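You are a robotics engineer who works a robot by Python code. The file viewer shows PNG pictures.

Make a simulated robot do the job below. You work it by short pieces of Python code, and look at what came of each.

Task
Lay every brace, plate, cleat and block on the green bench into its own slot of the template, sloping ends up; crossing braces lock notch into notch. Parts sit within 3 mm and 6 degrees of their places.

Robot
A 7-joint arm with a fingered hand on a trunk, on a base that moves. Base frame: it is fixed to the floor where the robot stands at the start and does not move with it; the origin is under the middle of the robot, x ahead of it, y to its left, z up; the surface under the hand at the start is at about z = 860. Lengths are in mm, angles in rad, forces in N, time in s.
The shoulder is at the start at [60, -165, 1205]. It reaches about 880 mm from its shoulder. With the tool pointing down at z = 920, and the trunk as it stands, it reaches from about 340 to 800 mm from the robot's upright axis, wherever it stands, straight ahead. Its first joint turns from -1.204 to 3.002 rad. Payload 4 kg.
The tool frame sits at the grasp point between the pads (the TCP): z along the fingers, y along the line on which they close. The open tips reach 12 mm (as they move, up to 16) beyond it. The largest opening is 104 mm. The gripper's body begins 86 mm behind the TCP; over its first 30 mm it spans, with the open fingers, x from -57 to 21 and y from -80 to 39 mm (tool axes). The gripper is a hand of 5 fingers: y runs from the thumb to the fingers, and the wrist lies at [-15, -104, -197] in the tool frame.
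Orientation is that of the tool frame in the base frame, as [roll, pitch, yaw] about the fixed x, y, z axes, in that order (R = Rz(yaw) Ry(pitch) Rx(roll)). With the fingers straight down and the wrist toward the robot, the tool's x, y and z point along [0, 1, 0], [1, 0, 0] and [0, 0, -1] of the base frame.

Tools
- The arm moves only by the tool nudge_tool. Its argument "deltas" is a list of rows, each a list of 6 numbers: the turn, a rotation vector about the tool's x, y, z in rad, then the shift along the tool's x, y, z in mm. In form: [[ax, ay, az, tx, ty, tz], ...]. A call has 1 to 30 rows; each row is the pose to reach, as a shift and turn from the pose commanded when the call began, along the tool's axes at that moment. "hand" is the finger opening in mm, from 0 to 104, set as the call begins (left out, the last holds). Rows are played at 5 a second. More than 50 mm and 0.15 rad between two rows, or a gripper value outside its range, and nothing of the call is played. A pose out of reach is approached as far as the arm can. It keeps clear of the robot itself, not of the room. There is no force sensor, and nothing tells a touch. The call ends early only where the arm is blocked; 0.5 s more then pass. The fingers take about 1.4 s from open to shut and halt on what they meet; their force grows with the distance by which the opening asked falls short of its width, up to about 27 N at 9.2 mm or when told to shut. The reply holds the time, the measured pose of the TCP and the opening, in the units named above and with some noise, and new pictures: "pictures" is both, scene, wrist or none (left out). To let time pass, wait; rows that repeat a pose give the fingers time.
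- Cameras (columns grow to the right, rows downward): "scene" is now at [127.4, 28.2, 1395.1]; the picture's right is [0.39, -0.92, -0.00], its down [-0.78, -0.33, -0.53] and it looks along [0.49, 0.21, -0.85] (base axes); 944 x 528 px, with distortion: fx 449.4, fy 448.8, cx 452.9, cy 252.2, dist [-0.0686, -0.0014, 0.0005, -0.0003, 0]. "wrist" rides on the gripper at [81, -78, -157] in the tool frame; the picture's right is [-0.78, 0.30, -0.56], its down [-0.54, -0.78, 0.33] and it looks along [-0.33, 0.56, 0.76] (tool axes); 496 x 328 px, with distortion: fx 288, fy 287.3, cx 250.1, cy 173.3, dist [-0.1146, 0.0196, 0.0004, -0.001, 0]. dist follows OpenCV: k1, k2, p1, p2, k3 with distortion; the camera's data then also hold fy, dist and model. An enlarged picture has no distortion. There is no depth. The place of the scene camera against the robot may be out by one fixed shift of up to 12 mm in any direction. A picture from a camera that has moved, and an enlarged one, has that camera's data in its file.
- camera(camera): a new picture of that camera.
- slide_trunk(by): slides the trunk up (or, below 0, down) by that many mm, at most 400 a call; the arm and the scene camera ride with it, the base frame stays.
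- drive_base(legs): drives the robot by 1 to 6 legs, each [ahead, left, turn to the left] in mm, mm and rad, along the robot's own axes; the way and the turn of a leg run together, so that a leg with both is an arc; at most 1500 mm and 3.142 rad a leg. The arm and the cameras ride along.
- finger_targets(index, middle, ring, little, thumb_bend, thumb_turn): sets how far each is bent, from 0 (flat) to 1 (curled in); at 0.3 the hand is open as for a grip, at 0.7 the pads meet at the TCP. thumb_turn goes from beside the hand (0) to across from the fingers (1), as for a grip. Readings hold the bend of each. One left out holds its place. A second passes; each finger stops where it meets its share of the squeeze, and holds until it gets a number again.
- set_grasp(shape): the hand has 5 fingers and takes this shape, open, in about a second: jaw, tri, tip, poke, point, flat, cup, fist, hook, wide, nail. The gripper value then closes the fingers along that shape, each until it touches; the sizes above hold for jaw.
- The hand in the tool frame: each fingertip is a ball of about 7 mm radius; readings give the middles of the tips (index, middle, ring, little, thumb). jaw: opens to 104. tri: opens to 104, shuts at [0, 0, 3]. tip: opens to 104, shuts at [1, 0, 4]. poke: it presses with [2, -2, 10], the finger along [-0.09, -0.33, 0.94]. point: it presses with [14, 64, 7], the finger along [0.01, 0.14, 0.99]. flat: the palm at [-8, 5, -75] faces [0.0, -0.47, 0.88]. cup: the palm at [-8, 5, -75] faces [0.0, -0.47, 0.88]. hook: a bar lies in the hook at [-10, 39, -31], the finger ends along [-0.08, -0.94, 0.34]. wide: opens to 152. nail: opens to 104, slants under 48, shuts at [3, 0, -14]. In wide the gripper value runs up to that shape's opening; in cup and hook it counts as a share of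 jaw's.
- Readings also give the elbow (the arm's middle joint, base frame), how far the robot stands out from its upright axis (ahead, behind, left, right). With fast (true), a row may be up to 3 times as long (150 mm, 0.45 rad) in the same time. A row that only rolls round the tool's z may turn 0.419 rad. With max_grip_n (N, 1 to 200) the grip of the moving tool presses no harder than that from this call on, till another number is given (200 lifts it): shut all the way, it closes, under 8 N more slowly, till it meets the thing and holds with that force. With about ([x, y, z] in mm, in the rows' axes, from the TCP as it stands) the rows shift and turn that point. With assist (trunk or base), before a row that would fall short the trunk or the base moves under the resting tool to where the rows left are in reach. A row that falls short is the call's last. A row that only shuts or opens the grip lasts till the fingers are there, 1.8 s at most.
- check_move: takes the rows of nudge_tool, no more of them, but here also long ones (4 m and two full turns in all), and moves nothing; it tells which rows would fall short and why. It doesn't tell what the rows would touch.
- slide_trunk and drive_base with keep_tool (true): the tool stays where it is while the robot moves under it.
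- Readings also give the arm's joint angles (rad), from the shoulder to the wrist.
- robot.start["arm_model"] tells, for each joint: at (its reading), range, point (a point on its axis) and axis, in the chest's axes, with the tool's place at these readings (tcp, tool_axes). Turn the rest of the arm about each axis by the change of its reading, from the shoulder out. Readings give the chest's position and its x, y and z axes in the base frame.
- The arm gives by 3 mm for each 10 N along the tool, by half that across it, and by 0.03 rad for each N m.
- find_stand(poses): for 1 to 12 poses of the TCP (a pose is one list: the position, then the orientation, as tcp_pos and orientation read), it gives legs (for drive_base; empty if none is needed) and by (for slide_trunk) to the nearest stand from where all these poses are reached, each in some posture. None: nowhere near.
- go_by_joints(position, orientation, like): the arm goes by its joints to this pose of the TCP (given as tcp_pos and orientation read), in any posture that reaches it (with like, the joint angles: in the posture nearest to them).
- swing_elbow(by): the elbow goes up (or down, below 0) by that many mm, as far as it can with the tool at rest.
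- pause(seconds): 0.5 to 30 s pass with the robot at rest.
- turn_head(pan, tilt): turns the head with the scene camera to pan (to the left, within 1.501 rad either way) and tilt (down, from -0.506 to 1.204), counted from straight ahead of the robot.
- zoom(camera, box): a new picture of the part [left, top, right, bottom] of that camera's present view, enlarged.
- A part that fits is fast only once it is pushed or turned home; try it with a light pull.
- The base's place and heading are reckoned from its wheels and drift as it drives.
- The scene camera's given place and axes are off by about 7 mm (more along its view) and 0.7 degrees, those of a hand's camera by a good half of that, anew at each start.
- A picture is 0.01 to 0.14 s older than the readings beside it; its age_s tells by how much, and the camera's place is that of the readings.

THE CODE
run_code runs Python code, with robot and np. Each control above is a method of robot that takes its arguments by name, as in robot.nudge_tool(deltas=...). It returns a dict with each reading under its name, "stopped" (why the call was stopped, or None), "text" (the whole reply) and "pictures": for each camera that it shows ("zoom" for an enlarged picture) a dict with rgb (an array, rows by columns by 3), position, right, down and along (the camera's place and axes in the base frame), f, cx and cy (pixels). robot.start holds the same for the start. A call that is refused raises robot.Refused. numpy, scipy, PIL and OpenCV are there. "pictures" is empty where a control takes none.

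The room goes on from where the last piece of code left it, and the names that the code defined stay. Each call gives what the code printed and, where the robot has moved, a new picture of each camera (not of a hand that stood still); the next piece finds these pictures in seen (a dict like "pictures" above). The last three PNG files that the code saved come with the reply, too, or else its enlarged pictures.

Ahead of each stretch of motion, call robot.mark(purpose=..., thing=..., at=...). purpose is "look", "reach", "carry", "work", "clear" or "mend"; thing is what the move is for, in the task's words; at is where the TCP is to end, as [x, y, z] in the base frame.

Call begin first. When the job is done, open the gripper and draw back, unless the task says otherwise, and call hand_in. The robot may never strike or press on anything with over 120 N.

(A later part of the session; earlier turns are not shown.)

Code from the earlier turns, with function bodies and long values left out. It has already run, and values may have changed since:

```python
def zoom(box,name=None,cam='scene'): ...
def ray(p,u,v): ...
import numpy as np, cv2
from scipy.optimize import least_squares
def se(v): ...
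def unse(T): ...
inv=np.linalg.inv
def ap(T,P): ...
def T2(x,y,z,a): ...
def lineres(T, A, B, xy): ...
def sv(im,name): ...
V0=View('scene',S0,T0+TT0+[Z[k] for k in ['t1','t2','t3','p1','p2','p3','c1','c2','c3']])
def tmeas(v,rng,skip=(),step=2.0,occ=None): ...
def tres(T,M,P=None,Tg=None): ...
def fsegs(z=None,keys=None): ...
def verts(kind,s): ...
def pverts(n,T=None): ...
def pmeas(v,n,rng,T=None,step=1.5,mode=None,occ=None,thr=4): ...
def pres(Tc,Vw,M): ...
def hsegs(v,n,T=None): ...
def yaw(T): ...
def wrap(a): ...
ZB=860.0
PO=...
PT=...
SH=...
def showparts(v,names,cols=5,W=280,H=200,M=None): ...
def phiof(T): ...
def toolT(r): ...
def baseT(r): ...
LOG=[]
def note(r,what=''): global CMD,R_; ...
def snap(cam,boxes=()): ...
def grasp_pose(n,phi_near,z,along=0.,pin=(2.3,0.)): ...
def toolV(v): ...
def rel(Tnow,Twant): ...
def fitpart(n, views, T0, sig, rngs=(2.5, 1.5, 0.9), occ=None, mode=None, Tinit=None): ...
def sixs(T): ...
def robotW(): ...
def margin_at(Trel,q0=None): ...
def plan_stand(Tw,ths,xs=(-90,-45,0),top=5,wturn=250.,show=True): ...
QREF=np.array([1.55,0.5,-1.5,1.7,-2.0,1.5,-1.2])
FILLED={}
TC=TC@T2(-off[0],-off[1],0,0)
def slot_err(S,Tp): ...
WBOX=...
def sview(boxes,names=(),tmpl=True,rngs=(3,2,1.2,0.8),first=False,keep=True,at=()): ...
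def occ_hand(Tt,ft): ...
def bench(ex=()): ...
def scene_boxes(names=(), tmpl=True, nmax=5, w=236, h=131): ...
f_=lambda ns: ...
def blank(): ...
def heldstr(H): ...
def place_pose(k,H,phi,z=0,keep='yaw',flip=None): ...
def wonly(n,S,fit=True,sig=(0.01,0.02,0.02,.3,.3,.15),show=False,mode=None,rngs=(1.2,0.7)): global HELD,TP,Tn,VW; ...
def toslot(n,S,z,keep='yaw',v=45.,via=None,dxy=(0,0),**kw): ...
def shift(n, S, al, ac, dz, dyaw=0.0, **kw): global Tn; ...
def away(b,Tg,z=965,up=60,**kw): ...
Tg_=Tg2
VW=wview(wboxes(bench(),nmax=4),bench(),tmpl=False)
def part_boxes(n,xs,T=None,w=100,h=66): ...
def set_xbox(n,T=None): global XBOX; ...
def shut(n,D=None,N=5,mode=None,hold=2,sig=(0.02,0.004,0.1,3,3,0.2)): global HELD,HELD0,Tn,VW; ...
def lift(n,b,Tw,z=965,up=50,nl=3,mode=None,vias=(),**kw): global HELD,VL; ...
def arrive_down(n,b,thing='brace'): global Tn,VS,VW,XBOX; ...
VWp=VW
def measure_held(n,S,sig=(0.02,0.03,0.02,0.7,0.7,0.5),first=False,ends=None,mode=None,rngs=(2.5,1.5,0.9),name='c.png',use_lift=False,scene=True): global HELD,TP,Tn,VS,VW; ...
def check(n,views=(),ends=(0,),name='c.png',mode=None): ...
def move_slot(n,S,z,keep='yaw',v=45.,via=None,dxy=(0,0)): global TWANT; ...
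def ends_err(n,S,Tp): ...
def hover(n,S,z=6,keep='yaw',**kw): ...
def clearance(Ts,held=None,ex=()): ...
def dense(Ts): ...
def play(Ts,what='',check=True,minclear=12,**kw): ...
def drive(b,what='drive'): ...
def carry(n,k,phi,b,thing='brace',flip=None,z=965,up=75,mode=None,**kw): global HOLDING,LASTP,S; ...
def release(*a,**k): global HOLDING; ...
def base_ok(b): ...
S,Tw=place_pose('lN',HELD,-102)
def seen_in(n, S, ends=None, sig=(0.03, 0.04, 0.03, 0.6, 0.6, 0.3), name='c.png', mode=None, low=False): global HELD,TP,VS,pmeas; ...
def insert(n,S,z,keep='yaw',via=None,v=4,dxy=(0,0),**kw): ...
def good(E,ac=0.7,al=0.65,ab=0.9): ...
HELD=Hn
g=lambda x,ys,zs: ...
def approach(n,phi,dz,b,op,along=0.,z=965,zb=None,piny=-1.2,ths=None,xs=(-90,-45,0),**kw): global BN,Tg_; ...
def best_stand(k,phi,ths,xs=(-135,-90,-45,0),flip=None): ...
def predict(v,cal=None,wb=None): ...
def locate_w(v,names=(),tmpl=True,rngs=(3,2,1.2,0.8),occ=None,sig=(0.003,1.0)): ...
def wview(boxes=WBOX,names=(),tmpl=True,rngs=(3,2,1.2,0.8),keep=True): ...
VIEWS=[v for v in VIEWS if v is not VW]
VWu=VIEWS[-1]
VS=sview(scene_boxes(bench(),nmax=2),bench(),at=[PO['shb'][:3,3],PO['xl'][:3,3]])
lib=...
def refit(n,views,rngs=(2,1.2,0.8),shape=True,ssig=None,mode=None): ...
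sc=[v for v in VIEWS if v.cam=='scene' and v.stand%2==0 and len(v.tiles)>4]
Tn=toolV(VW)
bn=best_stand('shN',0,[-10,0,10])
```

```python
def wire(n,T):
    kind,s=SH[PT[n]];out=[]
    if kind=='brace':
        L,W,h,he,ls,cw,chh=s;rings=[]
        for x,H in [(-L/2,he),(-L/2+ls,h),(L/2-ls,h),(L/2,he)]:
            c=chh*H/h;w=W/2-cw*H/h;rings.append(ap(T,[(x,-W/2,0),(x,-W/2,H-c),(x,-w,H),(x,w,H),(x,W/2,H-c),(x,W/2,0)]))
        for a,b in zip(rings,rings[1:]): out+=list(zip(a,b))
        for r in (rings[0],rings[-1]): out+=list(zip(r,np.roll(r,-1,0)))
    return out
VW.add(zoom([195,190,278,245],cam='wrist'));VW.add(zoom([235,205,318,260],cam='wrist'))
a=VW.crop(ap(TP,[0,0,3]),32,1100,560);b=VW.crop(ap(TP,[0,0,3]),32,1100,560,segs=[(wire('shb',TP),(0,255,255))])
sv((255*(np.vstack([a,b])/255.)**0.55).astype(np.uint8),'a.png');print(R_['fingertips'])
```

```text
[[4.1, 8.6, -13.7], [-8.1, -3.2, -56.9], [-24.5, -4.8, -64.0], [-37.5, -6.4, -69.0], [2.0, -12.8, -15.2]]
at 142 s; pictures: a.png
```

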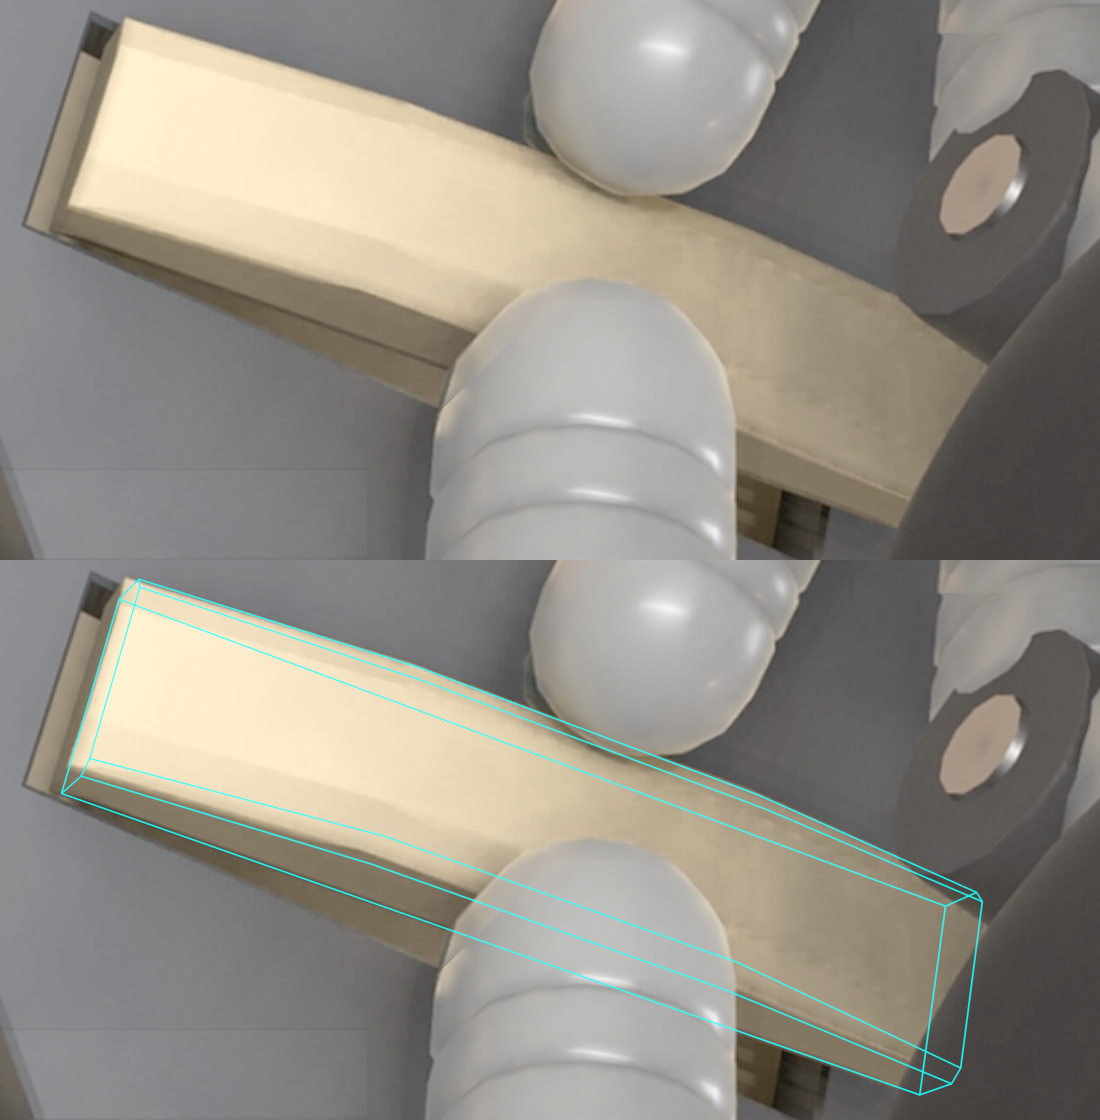

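```python
L,W,h,he,ls,cw,chh=SH['sh'][1];sg=np.sign(HELD[0,0]);sy=-np.sign(HELD[1,1])  # sg: toward tool +x ; sy: toward thumb
U=lambda u,v:VW.uncrop(u,v)
def res(x):
    T=TP@se(x[:6]);chh=x[6];he=x[7];ce=chh*he/h
    pts=[((sg*L/2,sy*W/2,0),(52,232)),((sg*L/2,sy*W/2,he-ce),(68,207)),((sg*L/2,-sy*W/2,he-ce),(124,18)),((sg*(L/2-ls),sy*W/2,h-chh),(358,290)),((sg*(L/2-ls),-sy*W/2,h-chh),(407,103))]
    r=[]
    for P,uv in pts: q,d=VW.n(ap(T,P));r+=list((q-U(*uv))*d/[0.25 if P[0]!=sg*(L/2-ls) else 0.6])
    for A,B,uvs in [((-L/2,sy*W/2,0),(L/2,sy*W/2,0),[(440,366),(740,466),(893,523),(200,282)]),((-5,sy*W/2,h-chh),(5,sy*W/2,h-chh),[(475,333),(740,430)]),((-sg*(L/2-ls),sy*W/2,h-chh),(-sg*L/2,sy*W/2,he-ce),[(905,497)]),((-5,-sy*W/2,h-chh),(5,-sy*W/2,h-chh),[(520,145),(690,205)]),((-sg*(L/2-ls),-sy*W/2,h-chh),(-sg*L/2,-sy*W/2,he-ce),[(800,255),(890,298)])]:
        xy=np.array([U(*uv) for uv in uvs]);r+=list(lineres(VW.T,ap(T,[A]*len(xy)),ap(T,[B]*len(xy)),xy)*180/0.15)
    H=inv(Tn)@T;return np.r_[r,(H[2,3]+3.7)/0.7,(x[6]-1.4)/0.4,(x[7]-4.3)/0.3]
r=least_squares(res,np.r_[np.zeros(6),1.4,4.3],x_scale='jac');T=TP@se(r.x[:6]);print(r.x[6:],r.fun.round(1));print(heldstr(inv(Tn)@T));print(slot_err(S,T));E=ends_err('shb',S,T)
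print('pinch point in slot axes',ap(inv(S)@Tn,[3,-2,-12]),'in part',ap(inv(T)@Tn,[3,-2,-12]))
sv((255*(VW.crop(ap(TP,[0,0,3]),32,1100,560,segs=[(wire('shb',T),(0,255,255)),(fsegs(keys=['shN']),(0,255,0))])/255.)**0.55).astype(np.uint8),'a.png')
```

```text
[1.5  4.29] [-0.3 -0.5  0.4  0.6 -0.2 -0.1  0.4  0.4 -0.4 -0.2  0.4 -1.1  0.3  0.2 -0.2  1.2 -0.8  0.  -1.1  0.3  1.   0.1  0.3 -0. ]
pos [ 1.84 -1.73 -3.6 ] yaw -7.29 pitch 9.63 roll 2.67
part in slot: along 0.26 across -0.32 above 4.95 | yaw 0.76 pitch -9.29 roll -3.81 deg
   ends across -0.84 0.19  above 0.46 9.44  along 0.26
pinch point in slot axes [-0.93 -0.46 13.35] in part [ 0.17 -0.69  8.45]
at 142 s; pictures: a.png
```

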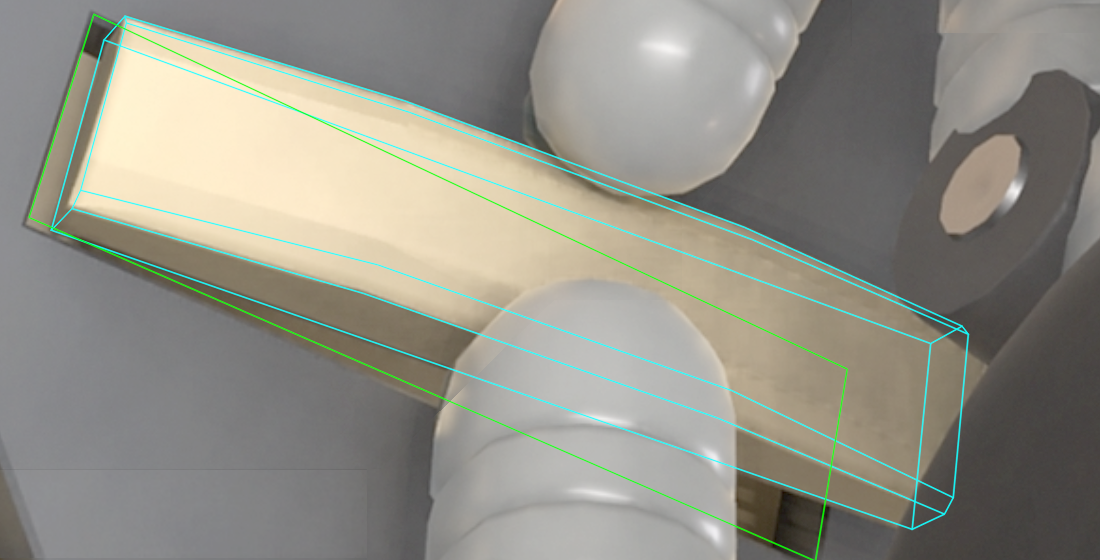

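```python
SH['sh'][1]=np.array([55.85,12.0,7.1,4.3,16.7,2.2,1.5])
Tt=toolV(VL)
for z0 in (-3.6,-6):
    H=inv(Tn)@T;d=(H[:3,3]-TC[:3,3]);H[:3,3]+=d*(z0-H[2,3])/d[2]
    Tp=fitpart('shb',[VL],Tt@H,(0.1,0.1,0.1,3,3,3),occ=occ_hand(Tt,R_['fingertips']),rngs=(3,2,1.2,0.7,0.5));print(heldstr(inv(Tt)@Tp))
a=VL.crop(ap(Tp,[0,0,3]),36,900,480,segs=[(wire('shb',Tp),(0,255,255))],pts=[(fitpart.M[0]['xy'],(255,0,0))])
H=inv(Tn)@T;d=(H[:3,3]-TC[:3,3]);H2=H.copy();H2[:3,3]+=d*(-6-H[2,3])/d[2]
b=VS.crop(ap(T,[10,0,3]),30,900,480,segs=[(hsegs(VS,'shb',T),(0,255,255)),(hsegs(VS,'shb',Tn@H2),(255,0,255)),(fsegs(keys=['shN']),(0,255,0))])
sv((255*(np.vstack([a,b])/255.)**0.6).astype(np.uint8),'a.png')
```

```text
fit shb [71] med 0.17 in 0.94 sd [56.9 30.8 13.5] [0.21 0.41 0.77]
pos [ 1.89 -1.82 -5.03] yaw -2.38 pitch 10.16 roll -0.80
fit shb [71] med 0.13 in 0.94 sd [57.  30.7 13.7] [0.22 0.44 0.8 ]
pos [ 1.97 -1.94 -5.25] yaw -2.40 pitch 10.12 roll -0.28
at 142 s; pictures: a.png
```

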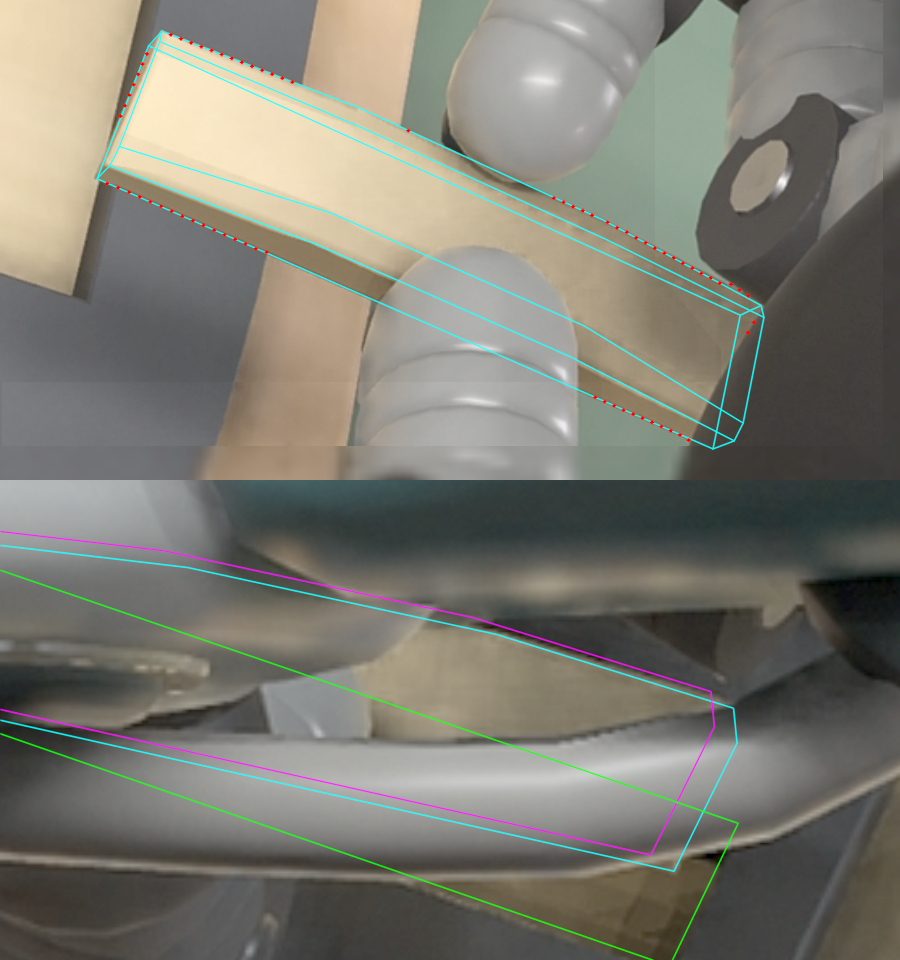

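```python
VW.crop(ap(TP,[0,0,3]),32,1100,560);T1=T.copy()
VS.crop(ap(T1,[10,0,3]),30,900,480);sxy=np.array([VS.uncrop(u,v-480) for u,v in [(520,638),(580,657),(640,677),(690,693)]])
Ms=pmeas(VS,'shb',1.0,T1,step=0.8,occ=occ_hand(Tn,R_['fingertips']));print(Ms['off'].round(2))
res0=res
def res2(x):
    r=res0(x);r[-3]*=0.3;T=TP@se(x[:6]);s=list(SH['sh'][1]);s[6]=x[6];s[3]=x[7]
    rs=pres(VS.T,ap(T,verts('brace',s)),Ms);rs=np.sign(rs)*np.sqrt(np.log1p(rs**2))*0.5
    return np.r_[r,rs]
L,W,h,he,ls,cw,chh=SH['sh'][1]
r=least_squares(res2,np.r_[unse(inv(TP)@T1),1.5,4.3],x_scale='jac');T=TP@se(r.x[:6]);print(r.x[6:],r.fun.round(1));print(heldstr(inv(Tn)@T));print(slot_err(S,T));E=ends_err('shb',S,T)
print('pinch point in slot axes',ap(inv(S)@Tn,[3,-2,-12]),'in part',ap(inv(T)@Tn,[3,-2,-12]))
blank()
```

```text
[ 0.34 -0.86  0.55  0.27 -0.01 -0.09 -0.12 -0.19 -0.21 -0.22 -0.23 -0.24 -0.23 -0.26 -0.27 -0.28 -0.3  -0.31 -0.29 -0.32 -0.35 -0.35 -0.36 -0.39]
[1.46 4.33] [-0.3 -0.6  0.2  0.4 -0.1  0.1  0.3  0.4 -0.2  0.   0.5 -1.1  0.2  0.3 -0.3  1.  -0.5 -0.3 -1.3  0.5  1.3 -0.1  0.1  0.1  0.7 -0.9  0.9  0.8  0.5  0.4  0.3  0.1  0.
 -0.  -0.  -0.   0.  -0.  -0.  -0.1 -0.1 -0.1 -0.  -0.1 -0.2 -0.2 -0.2 -0.3]
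pos [ 1.73 -1.87 -4.  ] yaw -6.74 pitch 10.99 roll 2.38
part in slot: along 0.35 across -0.47 above 5.34 | yaw 0.19 pitch -10.69 roll -3.64 deg
   ends across -0.73 -0.22  above 0.17 10.52  along 0.35
pinch point in slot axes [-0.93 -0.46 13.35] in part [ 0.23 -0.5   8.09]
at 142 s; pictures: a.png
```

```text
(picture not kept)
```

```python
HELD=inv(Tn)@T
D1=S@T2(1.0,0.55,-0.3,0)@inv(S);D2=S@T2(1.0,0.55,-7.4,0)@inv(S)
play([rel(Tn,D1@Tn)]+[rel(Tn,S@T2(1.0,0.55,-z,0)@inv(S)@Tn) for z in (2,4.5,6.5,7.4)],'slot shb')
wonly('shb',S,fit=False)
Hp=HELD.copy();piv=T2(3,-2,-12,0);HELD=piv@se([0,np.radians(-7.5),0,0,0,0])@inv(piv)@HELD;print(heldstr(HELD))
E=seen_in('shb',S,sig=(0.05,0.1,0.04,.7,.7,.4))
sv((255*(VW.crop(ap(TP,[0,0,3]),34,1000,520,segs=[(wire('shb',TP),(0,255,255)),(fsegs(keys=['shN']),(0,255,0))])/255.)**0.55).astype(np.uint8),'c.png')
```

```text
err rot [-2.  0.  6.] pos [-0.72 -1.64 -3.3 ]
t 143.4 tcp [389.8 509.4 882.2] phi -7.90 tilt [-0.02  0.12] open 5.6 margin 0.38 base [-97.5, 358.7, -0.017] chest z 1206.3
wrist (940, 0.38, 0.96) vs predicted [-0.2  0.1  0.7] [ 0.17  0.09 -0.4 ] sd [0.03 0.05 0.07]
rigid: part in slot: along 1.81 across -0.13 above -0.59 | yaw -0.14 pitch -10.58 roll -3.67 deg
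pos [ 0.7  -1.87 -4.23] yaw -6.97 pitch 18.48 roll 2.38
scene (1358, 0.3, 0.93) shift at work [-0.04  0.   -0.04]
fit shb [45, 21] med 0.17 in 0.97 sd [39.3 30.1 15.6] [0.37 0.2  0.35]
held pos [ 1.52 -1.62 -3.75] yaw -6.51 pitch 6.02 roll 3.01
seen part in slot: along 2.05 across 0.09 above -0.83 | yaw -0.21 pitch -5.57 roll -3.72 deg
   ends across 0.11 0.08  above -3.54 1.88  along 2.05
at 143 s; pictures: scene, wrist, c.png
```

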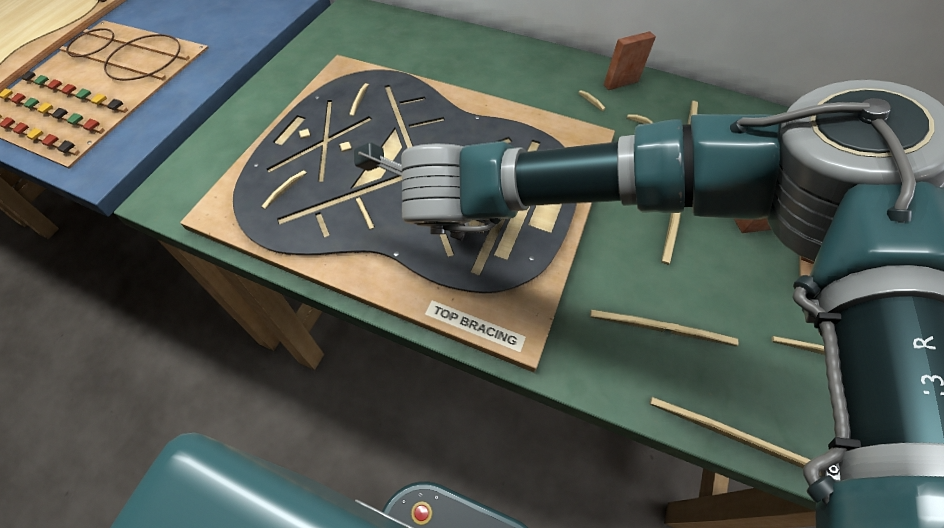

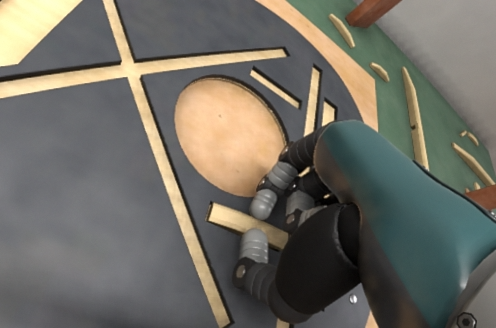

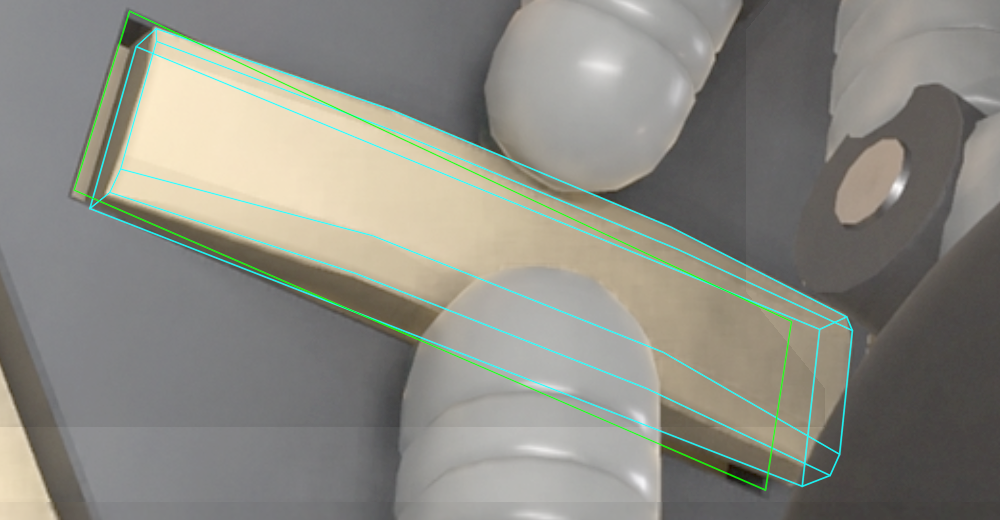

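```python
shift('shb',S,-2.1,0,0,fit=False)
E=seen_in('shb',S,sig=(0.03,0.05,0.03,.7,.5,.3))
sv((255*(VW.crop(ap(TP,[0,0,3]),34,1000,520,segs=[(wire('shb',TP),(0,255,255)),(fsegs(keys=['shN']),(0,255,0))])/255.)**0.55).astype(np.uint8),'c.png')
```

```text
err rot [-0.  0.  0.] pos [-1.43  0.65  1.2 ]
t 143.9 tcp [390.3 510.  881. ] phi -7.90 tilt [-0.02  0.12] open 5.6 margin 0.37 base [-97.5, 358.6, -0.017] chest z 1206.3
wrist (931, 0.39, 0.96) vs predicted [ 0.   1.8 -1.8] [ 0.21 -0.42 -0.09] sd [0.03 0.05 0.07]
rigid: part in slot: along 1.62 across 0.12 above -1.01 | yaw -0.26 pitch -5.61 roll -3.71 deg
scene (1369, 0.32, 0.93) shift at work [ 0.01  0.05 -0.08]
fit shb [45, 21] med 0.16 in 0.95 sd [26.9 23.3 11.9] [0.34 0.15 0.26]
held pos [ 1.56 -1.61 -3.71] yaw -6.39 pitch 6.07 roll 2.54
seen part in slot: along 1.59 across 0.14 above -1.04 | yaw -0.36 pitch -5.72 roll -3.24 deg
   ends across 0.24 0.05  above -3.83 1.74  along 1.59
at 144 s; pictures: scene, wrist, c.png
```

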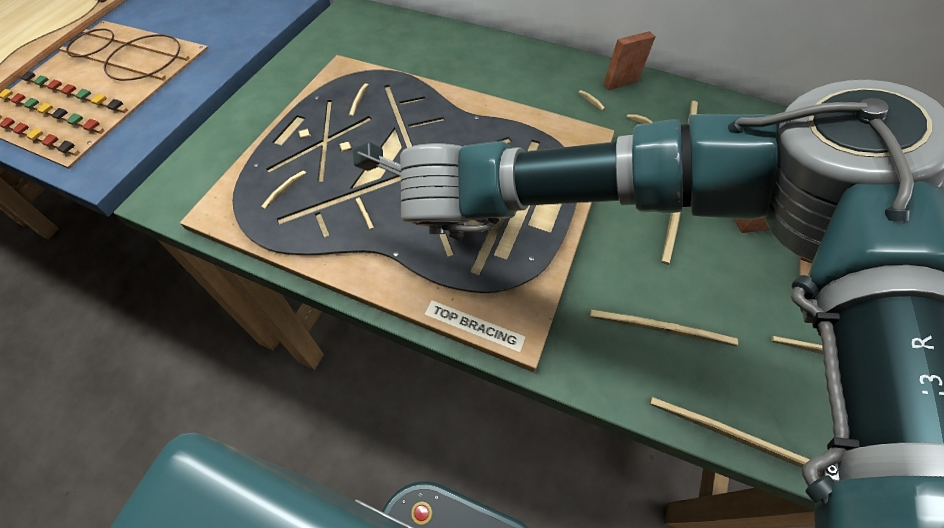

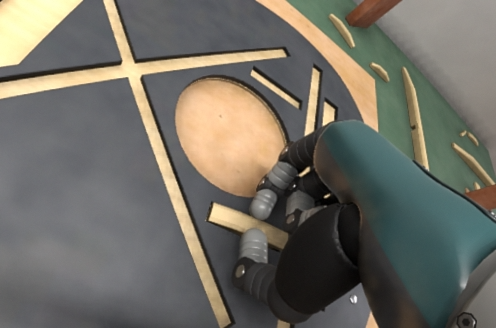

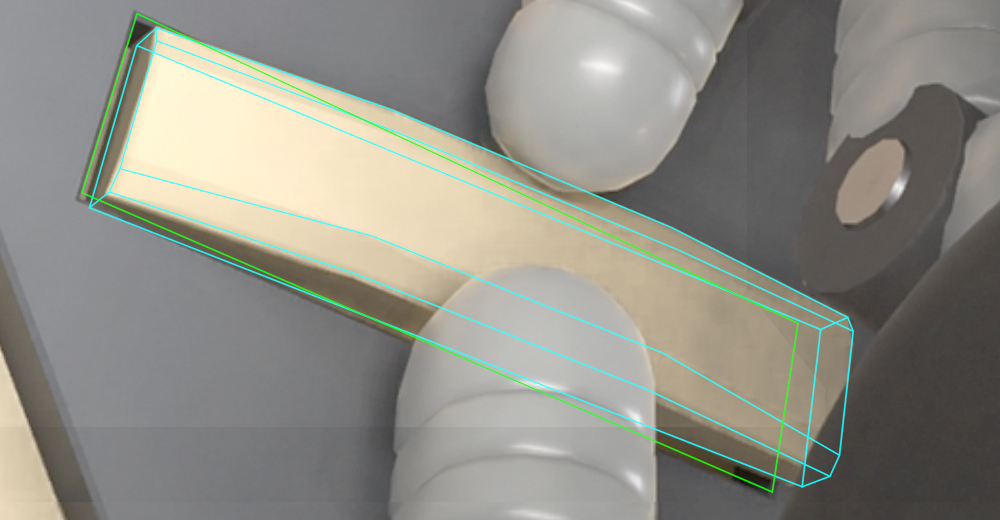

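```python
shift('shb',S,-1.3,0,1.0,fit=False)
E=seen_in('shb',S,sig=(0.03,0.05,0.03,.7,.5,.3))
sv((255*(VW.crop(ap(TP,[0,0,3]),34,1000,520,segs=[(wire('shb',TP),(0,255,255)),(fsegs(keys=['shN']),(0,255,0))])/255.)**0.55).astype(np.uint8),'c.png')
if good(E,al=0.7): release('shb','shN',S,23)
```

```text
err rot [ 2. -0. -0.] pos [ 0.08 -0.14  1.7 ]
t 144.6 tcp [390.2 511.4 880.3] phi -7.89 tilt [-0.13  0.13] open 5.3 margin 0.38 base [-97.4, 358.6, -0.017] chest z 1208.0
wrist (920, 0.37, 0.97) vs predicted [ 1.8  1.7 -1.2] [ 0.05 -0.48  0.65] sd [0.03 0.05 0.06]
rigid: part in slot: along -0.30 across 0.35 above -1.09 | yaw -0.32 pitch -5.73 roll -3.36 deg
scene (1365, 0.31, 0.93) shift at work [ 0.12  0.03 -0.07]
fit shb [48, 21] med 0.10 in 0.94 sd [25.8 21.6 11.1] [0.35 0.15 0.25]
held pos [ 1.52 -1.95 -3.59] yaw -6.49 pitch 4.55 roll 2.73
seen part in slot: along -0.30 across 0.01 above -1.22 | yaw -0.19 pitch -4.19 roll -3.38 deg
   ends across 0.04 -0.02  above -3.26 0.83  along -0.30
err rot [-2.  0.  1.] pos [ 1.07  1.16 -1.3 ]
t 146.1 tcp [391.5 512.3 881.6] phi -7.95 tilt [-0.02  0.12] open 23.9 margin 0.38 base [-97.4, 358.7, -0.017] chest z 1208.8
wrist (922, 0.37, 0.95) vs predicted [-1.6 -0.4 -1. ] [-1.2  -0.19 -1.41] sd [0.03 0.05 0.06]
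fit shb [61] med 0.07 in 0.93 sd [24.7 10.1  4.1] [0.22 0.16 0.34]
shb part in slot: along -0.02 across 0.06 above 0.69 | yaw -0.04 pitch 0.29 roll 0.12 deg
at 146 s; pictures: scene, wrist, c.png, b.png
```

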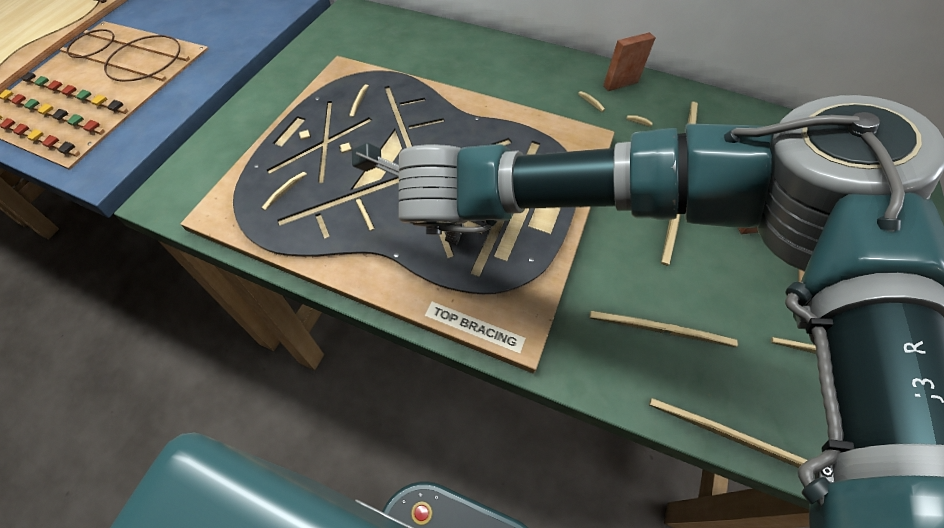

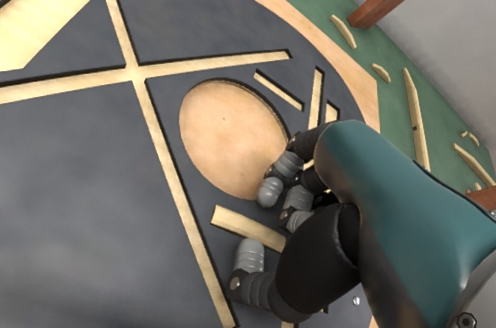

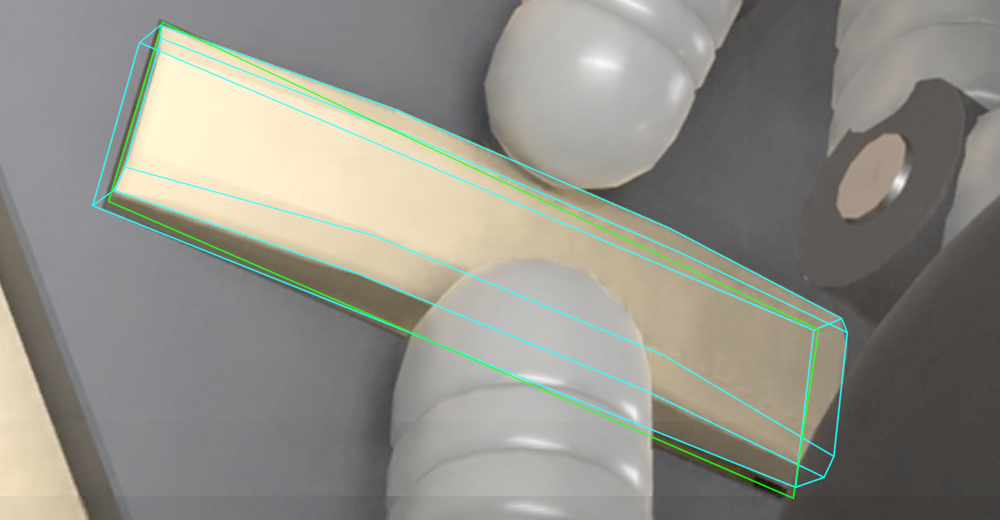

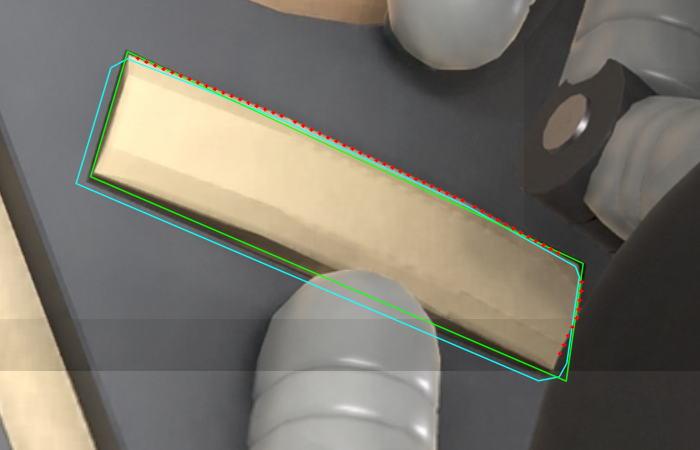

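```python
def whit(v,u,vv,z):
    p=v.full;o,d=ray(p,u,vv);d=v.T[:3,:3]@v.G[:3,:3].T@d;o=v.T[:3,3];return (o+d*(z-o[2])/d[2]).round(0)
print('wall foot',[whit(V0,*uv,-3) for uv in [(735,355),(840,395),(940,431)]])
print('bench far edge',[whit(V0,*uv,ZB) for uv in [(500,58),(650,97),(744,121)]])
v=[v for v in VIEWS if v.cam=='scene' and v.k==52][0];print([whit(v,*uv,-3) for uv in [(860,286),(900,287)]])
sv(V0.ortho(700,1100,-600,100,-3,1.2),'a.png')
for n,ph in [('f2b',45),('sha',2),('f2a',0)]:
    print(n);plan_stand(grasp_pose(n,ph,852),[0,15,30,45,55],xs=(-30,0,20),top=3,wturn=150)
```

```text
wall foot [array([ 941., -653.,   -3.]), array([  932., -1011.,    -3.]), array([  931., -1373.,    -3.])]
bench far edge [array([914., 253., 858.]), array([915., -52., 858.]), array([ 922., -229.,  858.])]
[array([  935., -1166.,    -3.]), array([  936., -1345.,    -3.])]
f2b
sha
f2a
92 [  0.   345.75] 0 [749.27 -20.    -0.88] 0.59
100 [-30.   345.75] 15 [ 747.54 -221.01  -15.88] 0.75
103 [  0.   405.75] 0 [749.27 -80.    -0.88] 0.72
at 146 s; pictures: a.png
```

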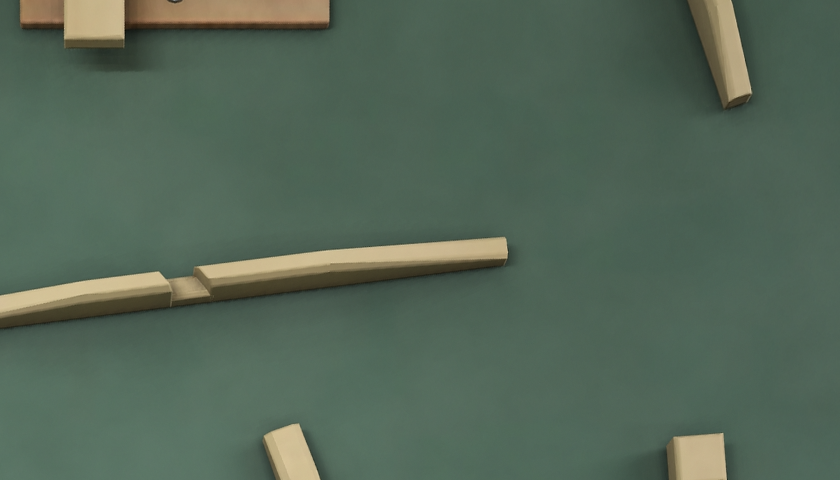

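```python
for w,r in LOG:
    if 'stands out' in r and abs(np.degrees(phiof(inv(baseT(r))@toolT(r))))<12 and r['shape']=='nail':
        T=inv(baseT(r))@toolT(r);print(w,r['opening'],r['stands out'][0]-T[0,3].round(1),np.degrees(phiof(T)).round(1),r['fingertips'][0],'elbow',ap(inv(baseT(r)),r['elbow'])[0].round())
a=V0.ortho(860,1000,-850,-650,-3,3);b=V0.ortho(860,1000,-150,50,ZB,3)
for im in (a,b):
    for x in range(870,1000,10): r_=int((1000-x)*3);cv2.line(im,(0,r_),(25,r_),(255,255,0),1);cv2.putText(im,str(x),(28,r_+4),0,0.4,(255,255,0),1)
sv((255*(np.hstack([a,b])/255.)**0.6).astype(np.uint8),'a.png')
```

```text
nail 98.5 66.5 -0.3 [0.2, 57.6, 1.6] elbow 344.0
away 24.8 59.69999999999999 4.0 [3.1, 20.7, -14.3] elbow 63.0
drive 24.8 58.5 3.8 [3.1, 20.7, -14.3] elbow 63.0
down cc 24.8 60.19999999999999 4.3 [3.1, 20.7, -14.3] elbow 105.0
shut cc 16.1 55.39999999999998 4.3 [2.9, 13.9, -13.6] elbow 105.0
lift shb 6.6 50.39999999999998 -0.2 [3.8, 9.1, -13.4] elbow 399.0
drive 5.4 49.89999999999998 -0.5 [4.1, 8.6, -13.7] elbow 402.0
slot shb 5.4 50.30000000000001 -6.6 [4.1, 8.6, -13.7] elbow 402.0
slot shb 5.6 52.30000000000001 -6.9 [4.1, 8.6, -13.7] elbow 402.0
shift shb 5.6 51.80000000000001 -6.9 [4.1, 8.6, -13.7] elbow 401.0
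shift shb 5.3 52.10000000000002 -6.9 [4.1, 8.6, -13.7] elbow 404.0
open shb 23.9 59.80000000000001 -7.0 [2.5, 19.3, -14.1] elbow 404.0
at 146 s; pictures: a.png
```

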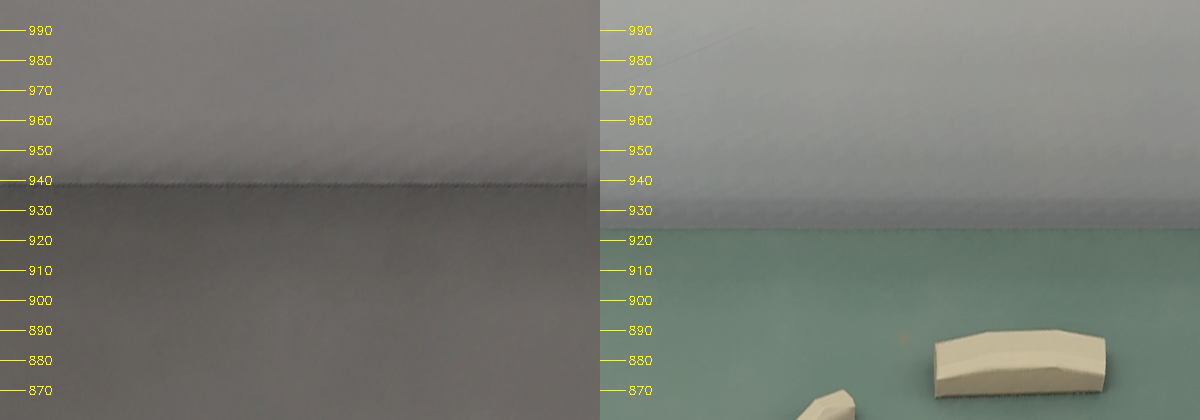

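```python
lib=r'''
def plan_stand(Tw,ths,xs=(-90,-45,0),top=5,wturn=250.,show=True,zc=965,want=0.35,ymin=-650):
    b0=robotW();out=[]
    for th in np.radians(ths):
        for bx in xs:
            for dy in np.arange(-600,601,50):
                b=np.array([bx,Tw[1,3]+dy,th]);Tr=inv(T2(b[0],b[1],0,b[2]))@Tw;x,y=Tr[:2,3];ph=np.degrees(phiof(Tr))
                if not(200<x<800 and ymin<y<200 and -100<ph<65 and np.hypot(x,y)>400) or not base_ok(b): continue
                m,q=margin_at(Tr,QREF if y>-350 else QREF2)
                if m<0.12: continue
                Tu=Tr.copy();Tu[2,3]=zc;m=min(m,margin_at(Tu,q)[0]+0.1)
                out.append((np.linalg.norm(b[:2]-b0[:2])+wturn*abs(wrap(th-b0[2]))+2500*max(0,want-m),b,(x,y,ph),m))
    out.sort(key=lambda a:a[0])
    if show:
        for o in out[:top]: print(round(o[0]),o[1][:2],round(np.degrees(o[1][2])),np.array(o[2]),round(o[3],2))
    return out
QREF2=np.array([1.4,1.3,-1.3,1.6,-1.9,1.2,-1.2])
def sinkD(extra=0.,lim=2.5):
    d=inv(Tn)@Tg_;return T2(*np.clip(d[:2,3],-2,2),np.clip(d[2,3]+extra,-lim,lim),0)
'''
open('lib28.py','w').write(lib);exec(lib)
approach('f2a',0,1.0,np.array([0,390,0.]),17)
check('shb',[VWp])
arrive_down('f2a',BN)
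```

```text
err rot [ 2.6  1.  -4.5] pos [-0.33 -1.44 -0.9 ]
t 149.5 tcp [650.4 280.9 965.9] phi -1.59 tilt [-0.15  0.06] open 16.6 margin 0.73 base [-97.4, 358.7, -0.017] chest z 1208.1
scene (2442, 0.36, 0.94) shift at work [ 0.06  0.08 -0.13]
fit shb [62, 68] med 0.12 in 0.98 sd [21.3  8.8  4.8] [0.12 0.11 0.16]
shb part in slot: along -0.24 across -0.01 above 0.78 | yaw -0.17 pitch -0.04 roll -0.29 deg
t 151.4 tcp [740.6 305.9 966.5] phi -2.05 tilt [-0.03  0.17] open 16.6 margin 0.73 base [-3.0, 386.6, -0.029] chest z 1207.0
want [  0. 390.   0.] odo [  3.27 388.    -0.01]
coarse [1. 0. 0.] 20265
scene (2364, 0.23, 0.96) shift at work [-0.31  0.26 -0.12]
wrist (295, 0.32, 0.98) vs predicted [2.6 0.7 1. ] [-0.23 -0.89  0.46] sd [0.24 0.22 0.26]
err rot [-0.7 -0.1 -3.2] pos [1.01 1.24 0.78]
t 152.6 tcp [744.1 305.3 854.8] phi -2.05 tilt [-0.03  0.17] open 16.6 margin 0.68 base [-2.7, 386.6, -0.029] chest z 1207.1
wrist (225, 0.39, 0.98) vs predicted [-1.4  1.3  1. ] [ 0.27 -0.81 -0.81] sd [0.14 0.15 0.21]
tool vs target rot(deg) [-0.07  0.01 -0.24] pos [0.61 1.03 0.15] tips [2.6, 15.9, -13.4] [2.6, -17.5, -15.1]
at 153 s; pictures: scene, wrist, c.png, a.png
```

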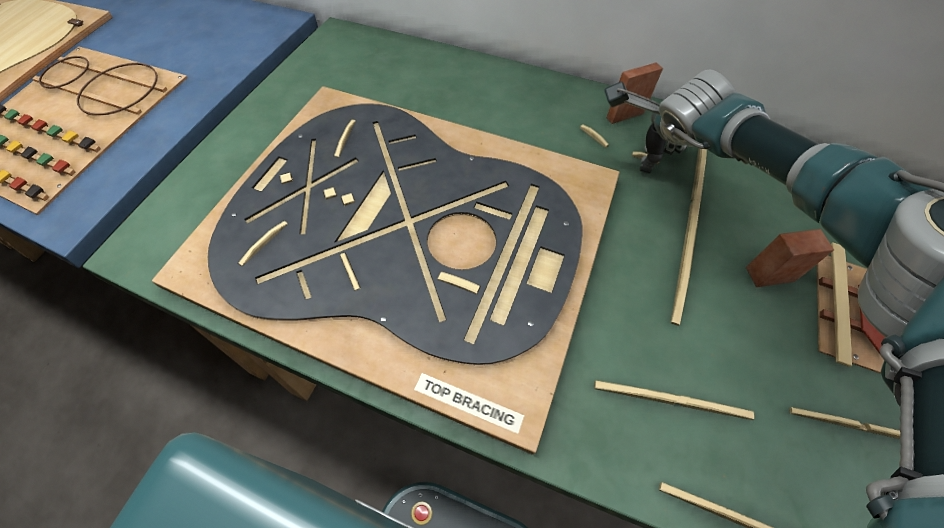

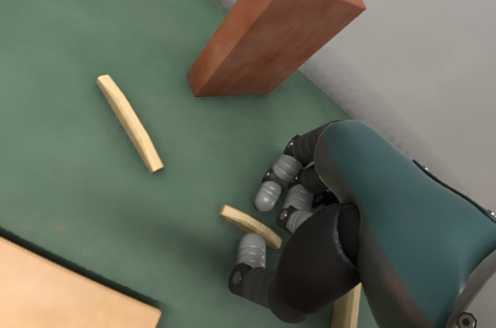

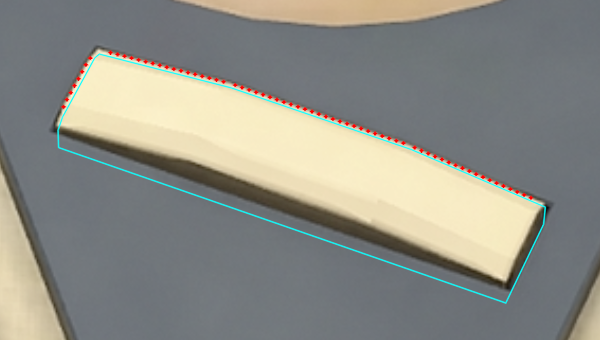

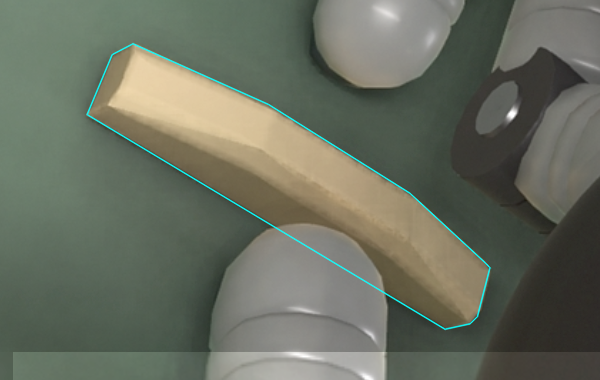

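```python
shut('f2a',hold=2)
bn=best_stand('f2N',-41,[-10,0],xs=(-180,-135,-90))
if carry('f2a','f2N',-41,bn):
    drive(bn);measure_held('f2a',S,first=True)
    E=hover('f2a',S,4)
```

```text
err rot [-0. -0. -0.] pos [-0.3  -0.09 -0.2 ]
t 154.1 tcp [744. 305. 855.] phi -2.05 tilt [-0.03  0.17] open 3.2 margin 0.68 base [-2.8, 386.6, -0.029] chest z 1207.0
wrist (188, 0.37, 0.94) vs predicted [-1.3  1.7 -0.2] [ 0.27 -0.92 -0.78] sd [0.16 0.23 0.3 ]
fit f2a [65] med 1.00 in 0.66 sd [18.4  3.7  3.6] [0.14 0.12 0.19]
moved rot(deg) [-1.73 -0.09  5.24] pos [0.42 0.59 0.12]
held pos [ 2.13 -1.4  -5.74] yaw -4.95 pitch 0.18 roll 1.82 tips [3.9, 5.7, -14.2] [3.1, -11.7, -15.6]
291 [-90.   661.99] 0 [398.31  50.   -45.95] 0.39
308 [-135.    661.99] 0 [443.31  50.   -45.95] 0.41
place phi -45.95078885360855
err rot [ 0.6 -4.  -0.2] pos [ 1.44 -2.17  0.8 ]
t 158.2 tcp [396.4 427.6 964.2] phi -47.60 tilt [-0.19 -0.13] open 2.2 margin 0.23 base [-2.8, 386.6, -0.029] chest z 1207.0
fit f2a [61] med 0.59 in 0.98 sd [22.3  8.8  5.4] [0.17 0.17 0.28]
held pos [ 2.67 -2.24 -5.89] yaw -2.65 pitch 0.61 roll 4.86
tip gap 17.4
t 160.4 tcp [308.8 702.8 964.1] phi -47.60 tilt [-0.15 -0.01] open 1.8 margin 0.23 base [-95.1, 664.7, -0.024] chest z 1207.9
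want [-90.   661.99   0.  ] odo [-94.66 663.8   -0.  ]
coarse [0. 1. 0.] 10073
scene (978, 0.15, 0.99) shift at work [-0.92  1.1   0.1 ]
wrist (1649, 0.48, 0.99) vs predicted [0.4 0.1 0.2] [1.2  0.96 0.18] sd [0.04 0.03 0.06]
fit f2a [45, 19] med 0.35 in 0.98 sd [15.2 20.7 11.5] [0.21 0.11 0.18]
held pos [ 2.71 -2.6  -6.52] yaw -4.22 pitch 1.95 roll 4.85
part in slot: along -2.20 across -2.58 above 84.06 | yaw -1.12 pitch -1.76 roll -5.05 deg
err rot [-0.3  2.1  2.2] pos [-0.55  0.17 -0.78]
t 162.1 tcp [309.1 699.1 884.8] phi -46.68 tilt [0.14 0.18] open 1.8 margin 0.32 base [-93.8, 662.6, -0.027] chest z 1207.4
scene (864, 0.16, 0.97) shift at work [-0.03 -0.12 -0.07]
wrist (1234, 0.57, 0.99) vs predicted [-1.4 -1.6 -0.8] [ 1.15 -0.04  0.1 ] sd [0.02 0.04 0.06]
fit f2a [43, 11] med 0.36 in 1.00 sd [9.4 9.5 5.6] [0.09 0.12 0.19]
held pos [ 2.98 -2.59 -6.37] yaw -4.62 pitch 0.49 roll 5.07
part in slot: along -0.75 across -1.19 above 4.52 | yaw 0.38 pitch -0.01 roll -5.02 deg
   ends across -1.34 -1.03  above 4.53 4.52  along -0.75
at 162 s; pictures: scene, wrist, a.png, b.png, c.png
```

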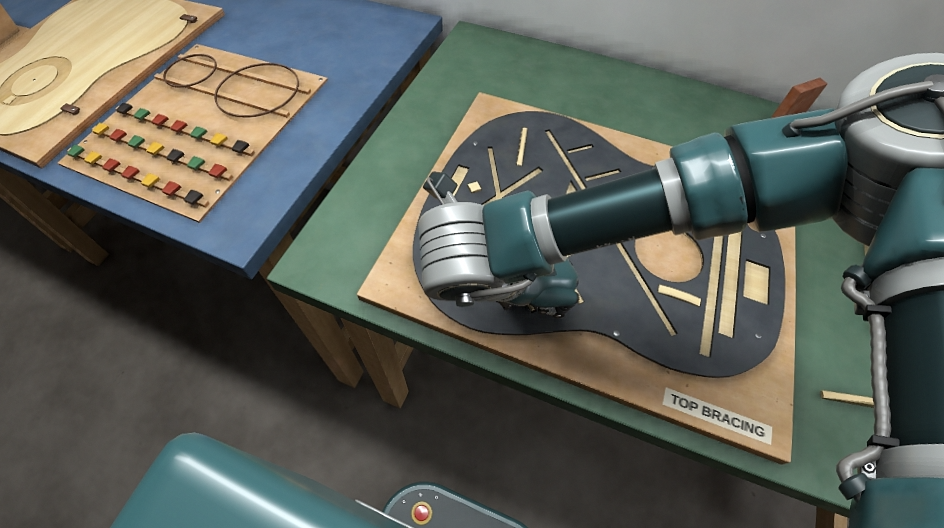

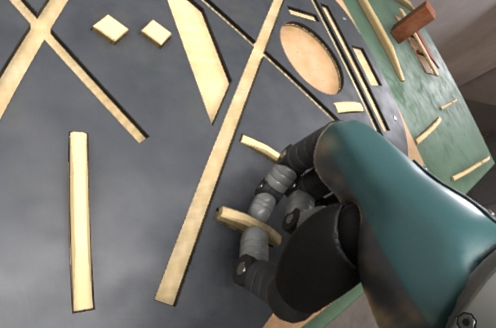

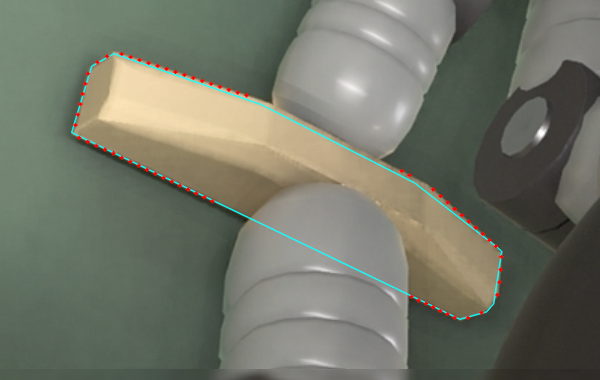

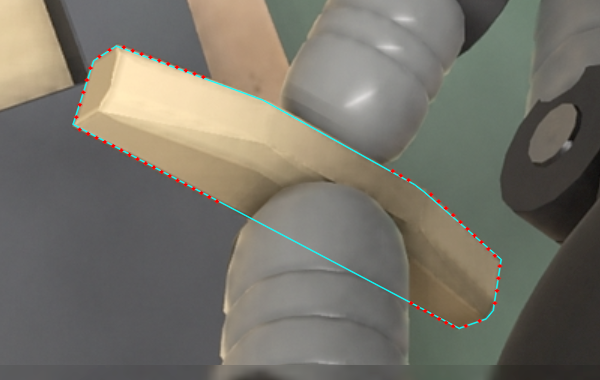

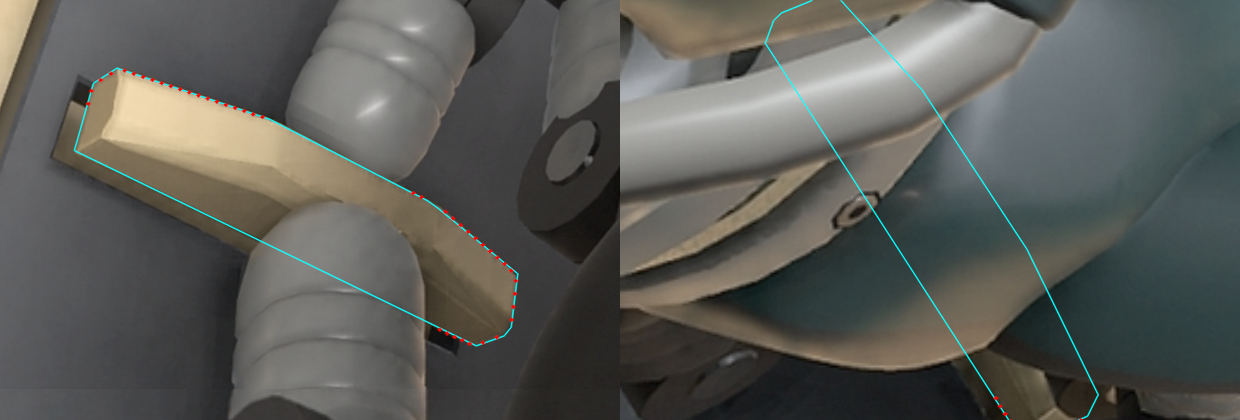

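```python
E=insert('f2a',S,0.0)
if good(E): release('f2a','f2N',S,17)
```

```text
err rot [-1.3  0.7  1.4] pos [ 0.96  0.98 -0.42]
t 162.9 tcp [310.8 697.7 880.7] phi -47.14 tilt [0.1  0.14] open 1.8 margin 0.33 base [-93.8, 662.6, -0.027] chest z 1207.4
wrist (1187, 0.52, 0.96) vs predicted [ 0.6  0.8 -0.7] [-0.38  0.58  0.72] sd [0.02 0.03 0.05]
rigid: part in slot: along -0.40 across 1.11 above 0.45 | yaw -0.10 pitch 0.03 roll -5.08 deg
track err [-0.1  1.9  1.8] [ 0.5   1.07 -0.44]
scene (856, 0.3, 0.94) shift at work [-0.09 -0.12  0.06]
fit f2a [32, 0] med 0.15 in 1.00 sd [25.  26.2 12.8] [0.37 0.21 0.27]
held pos [ 2.53 -2.62 -6.44] yaw -4.69 pitch 0.69 roll 5.38
seen part in slot: along 0.04 across 1.05 above 0.52 | yaw -0.04 pitch -0.14 roll -5.40 deg
   ends across 1.06 1.03  above 0.47 0.58  along 0.04
at 163 s; pictures: scene, wrist, c.png
```

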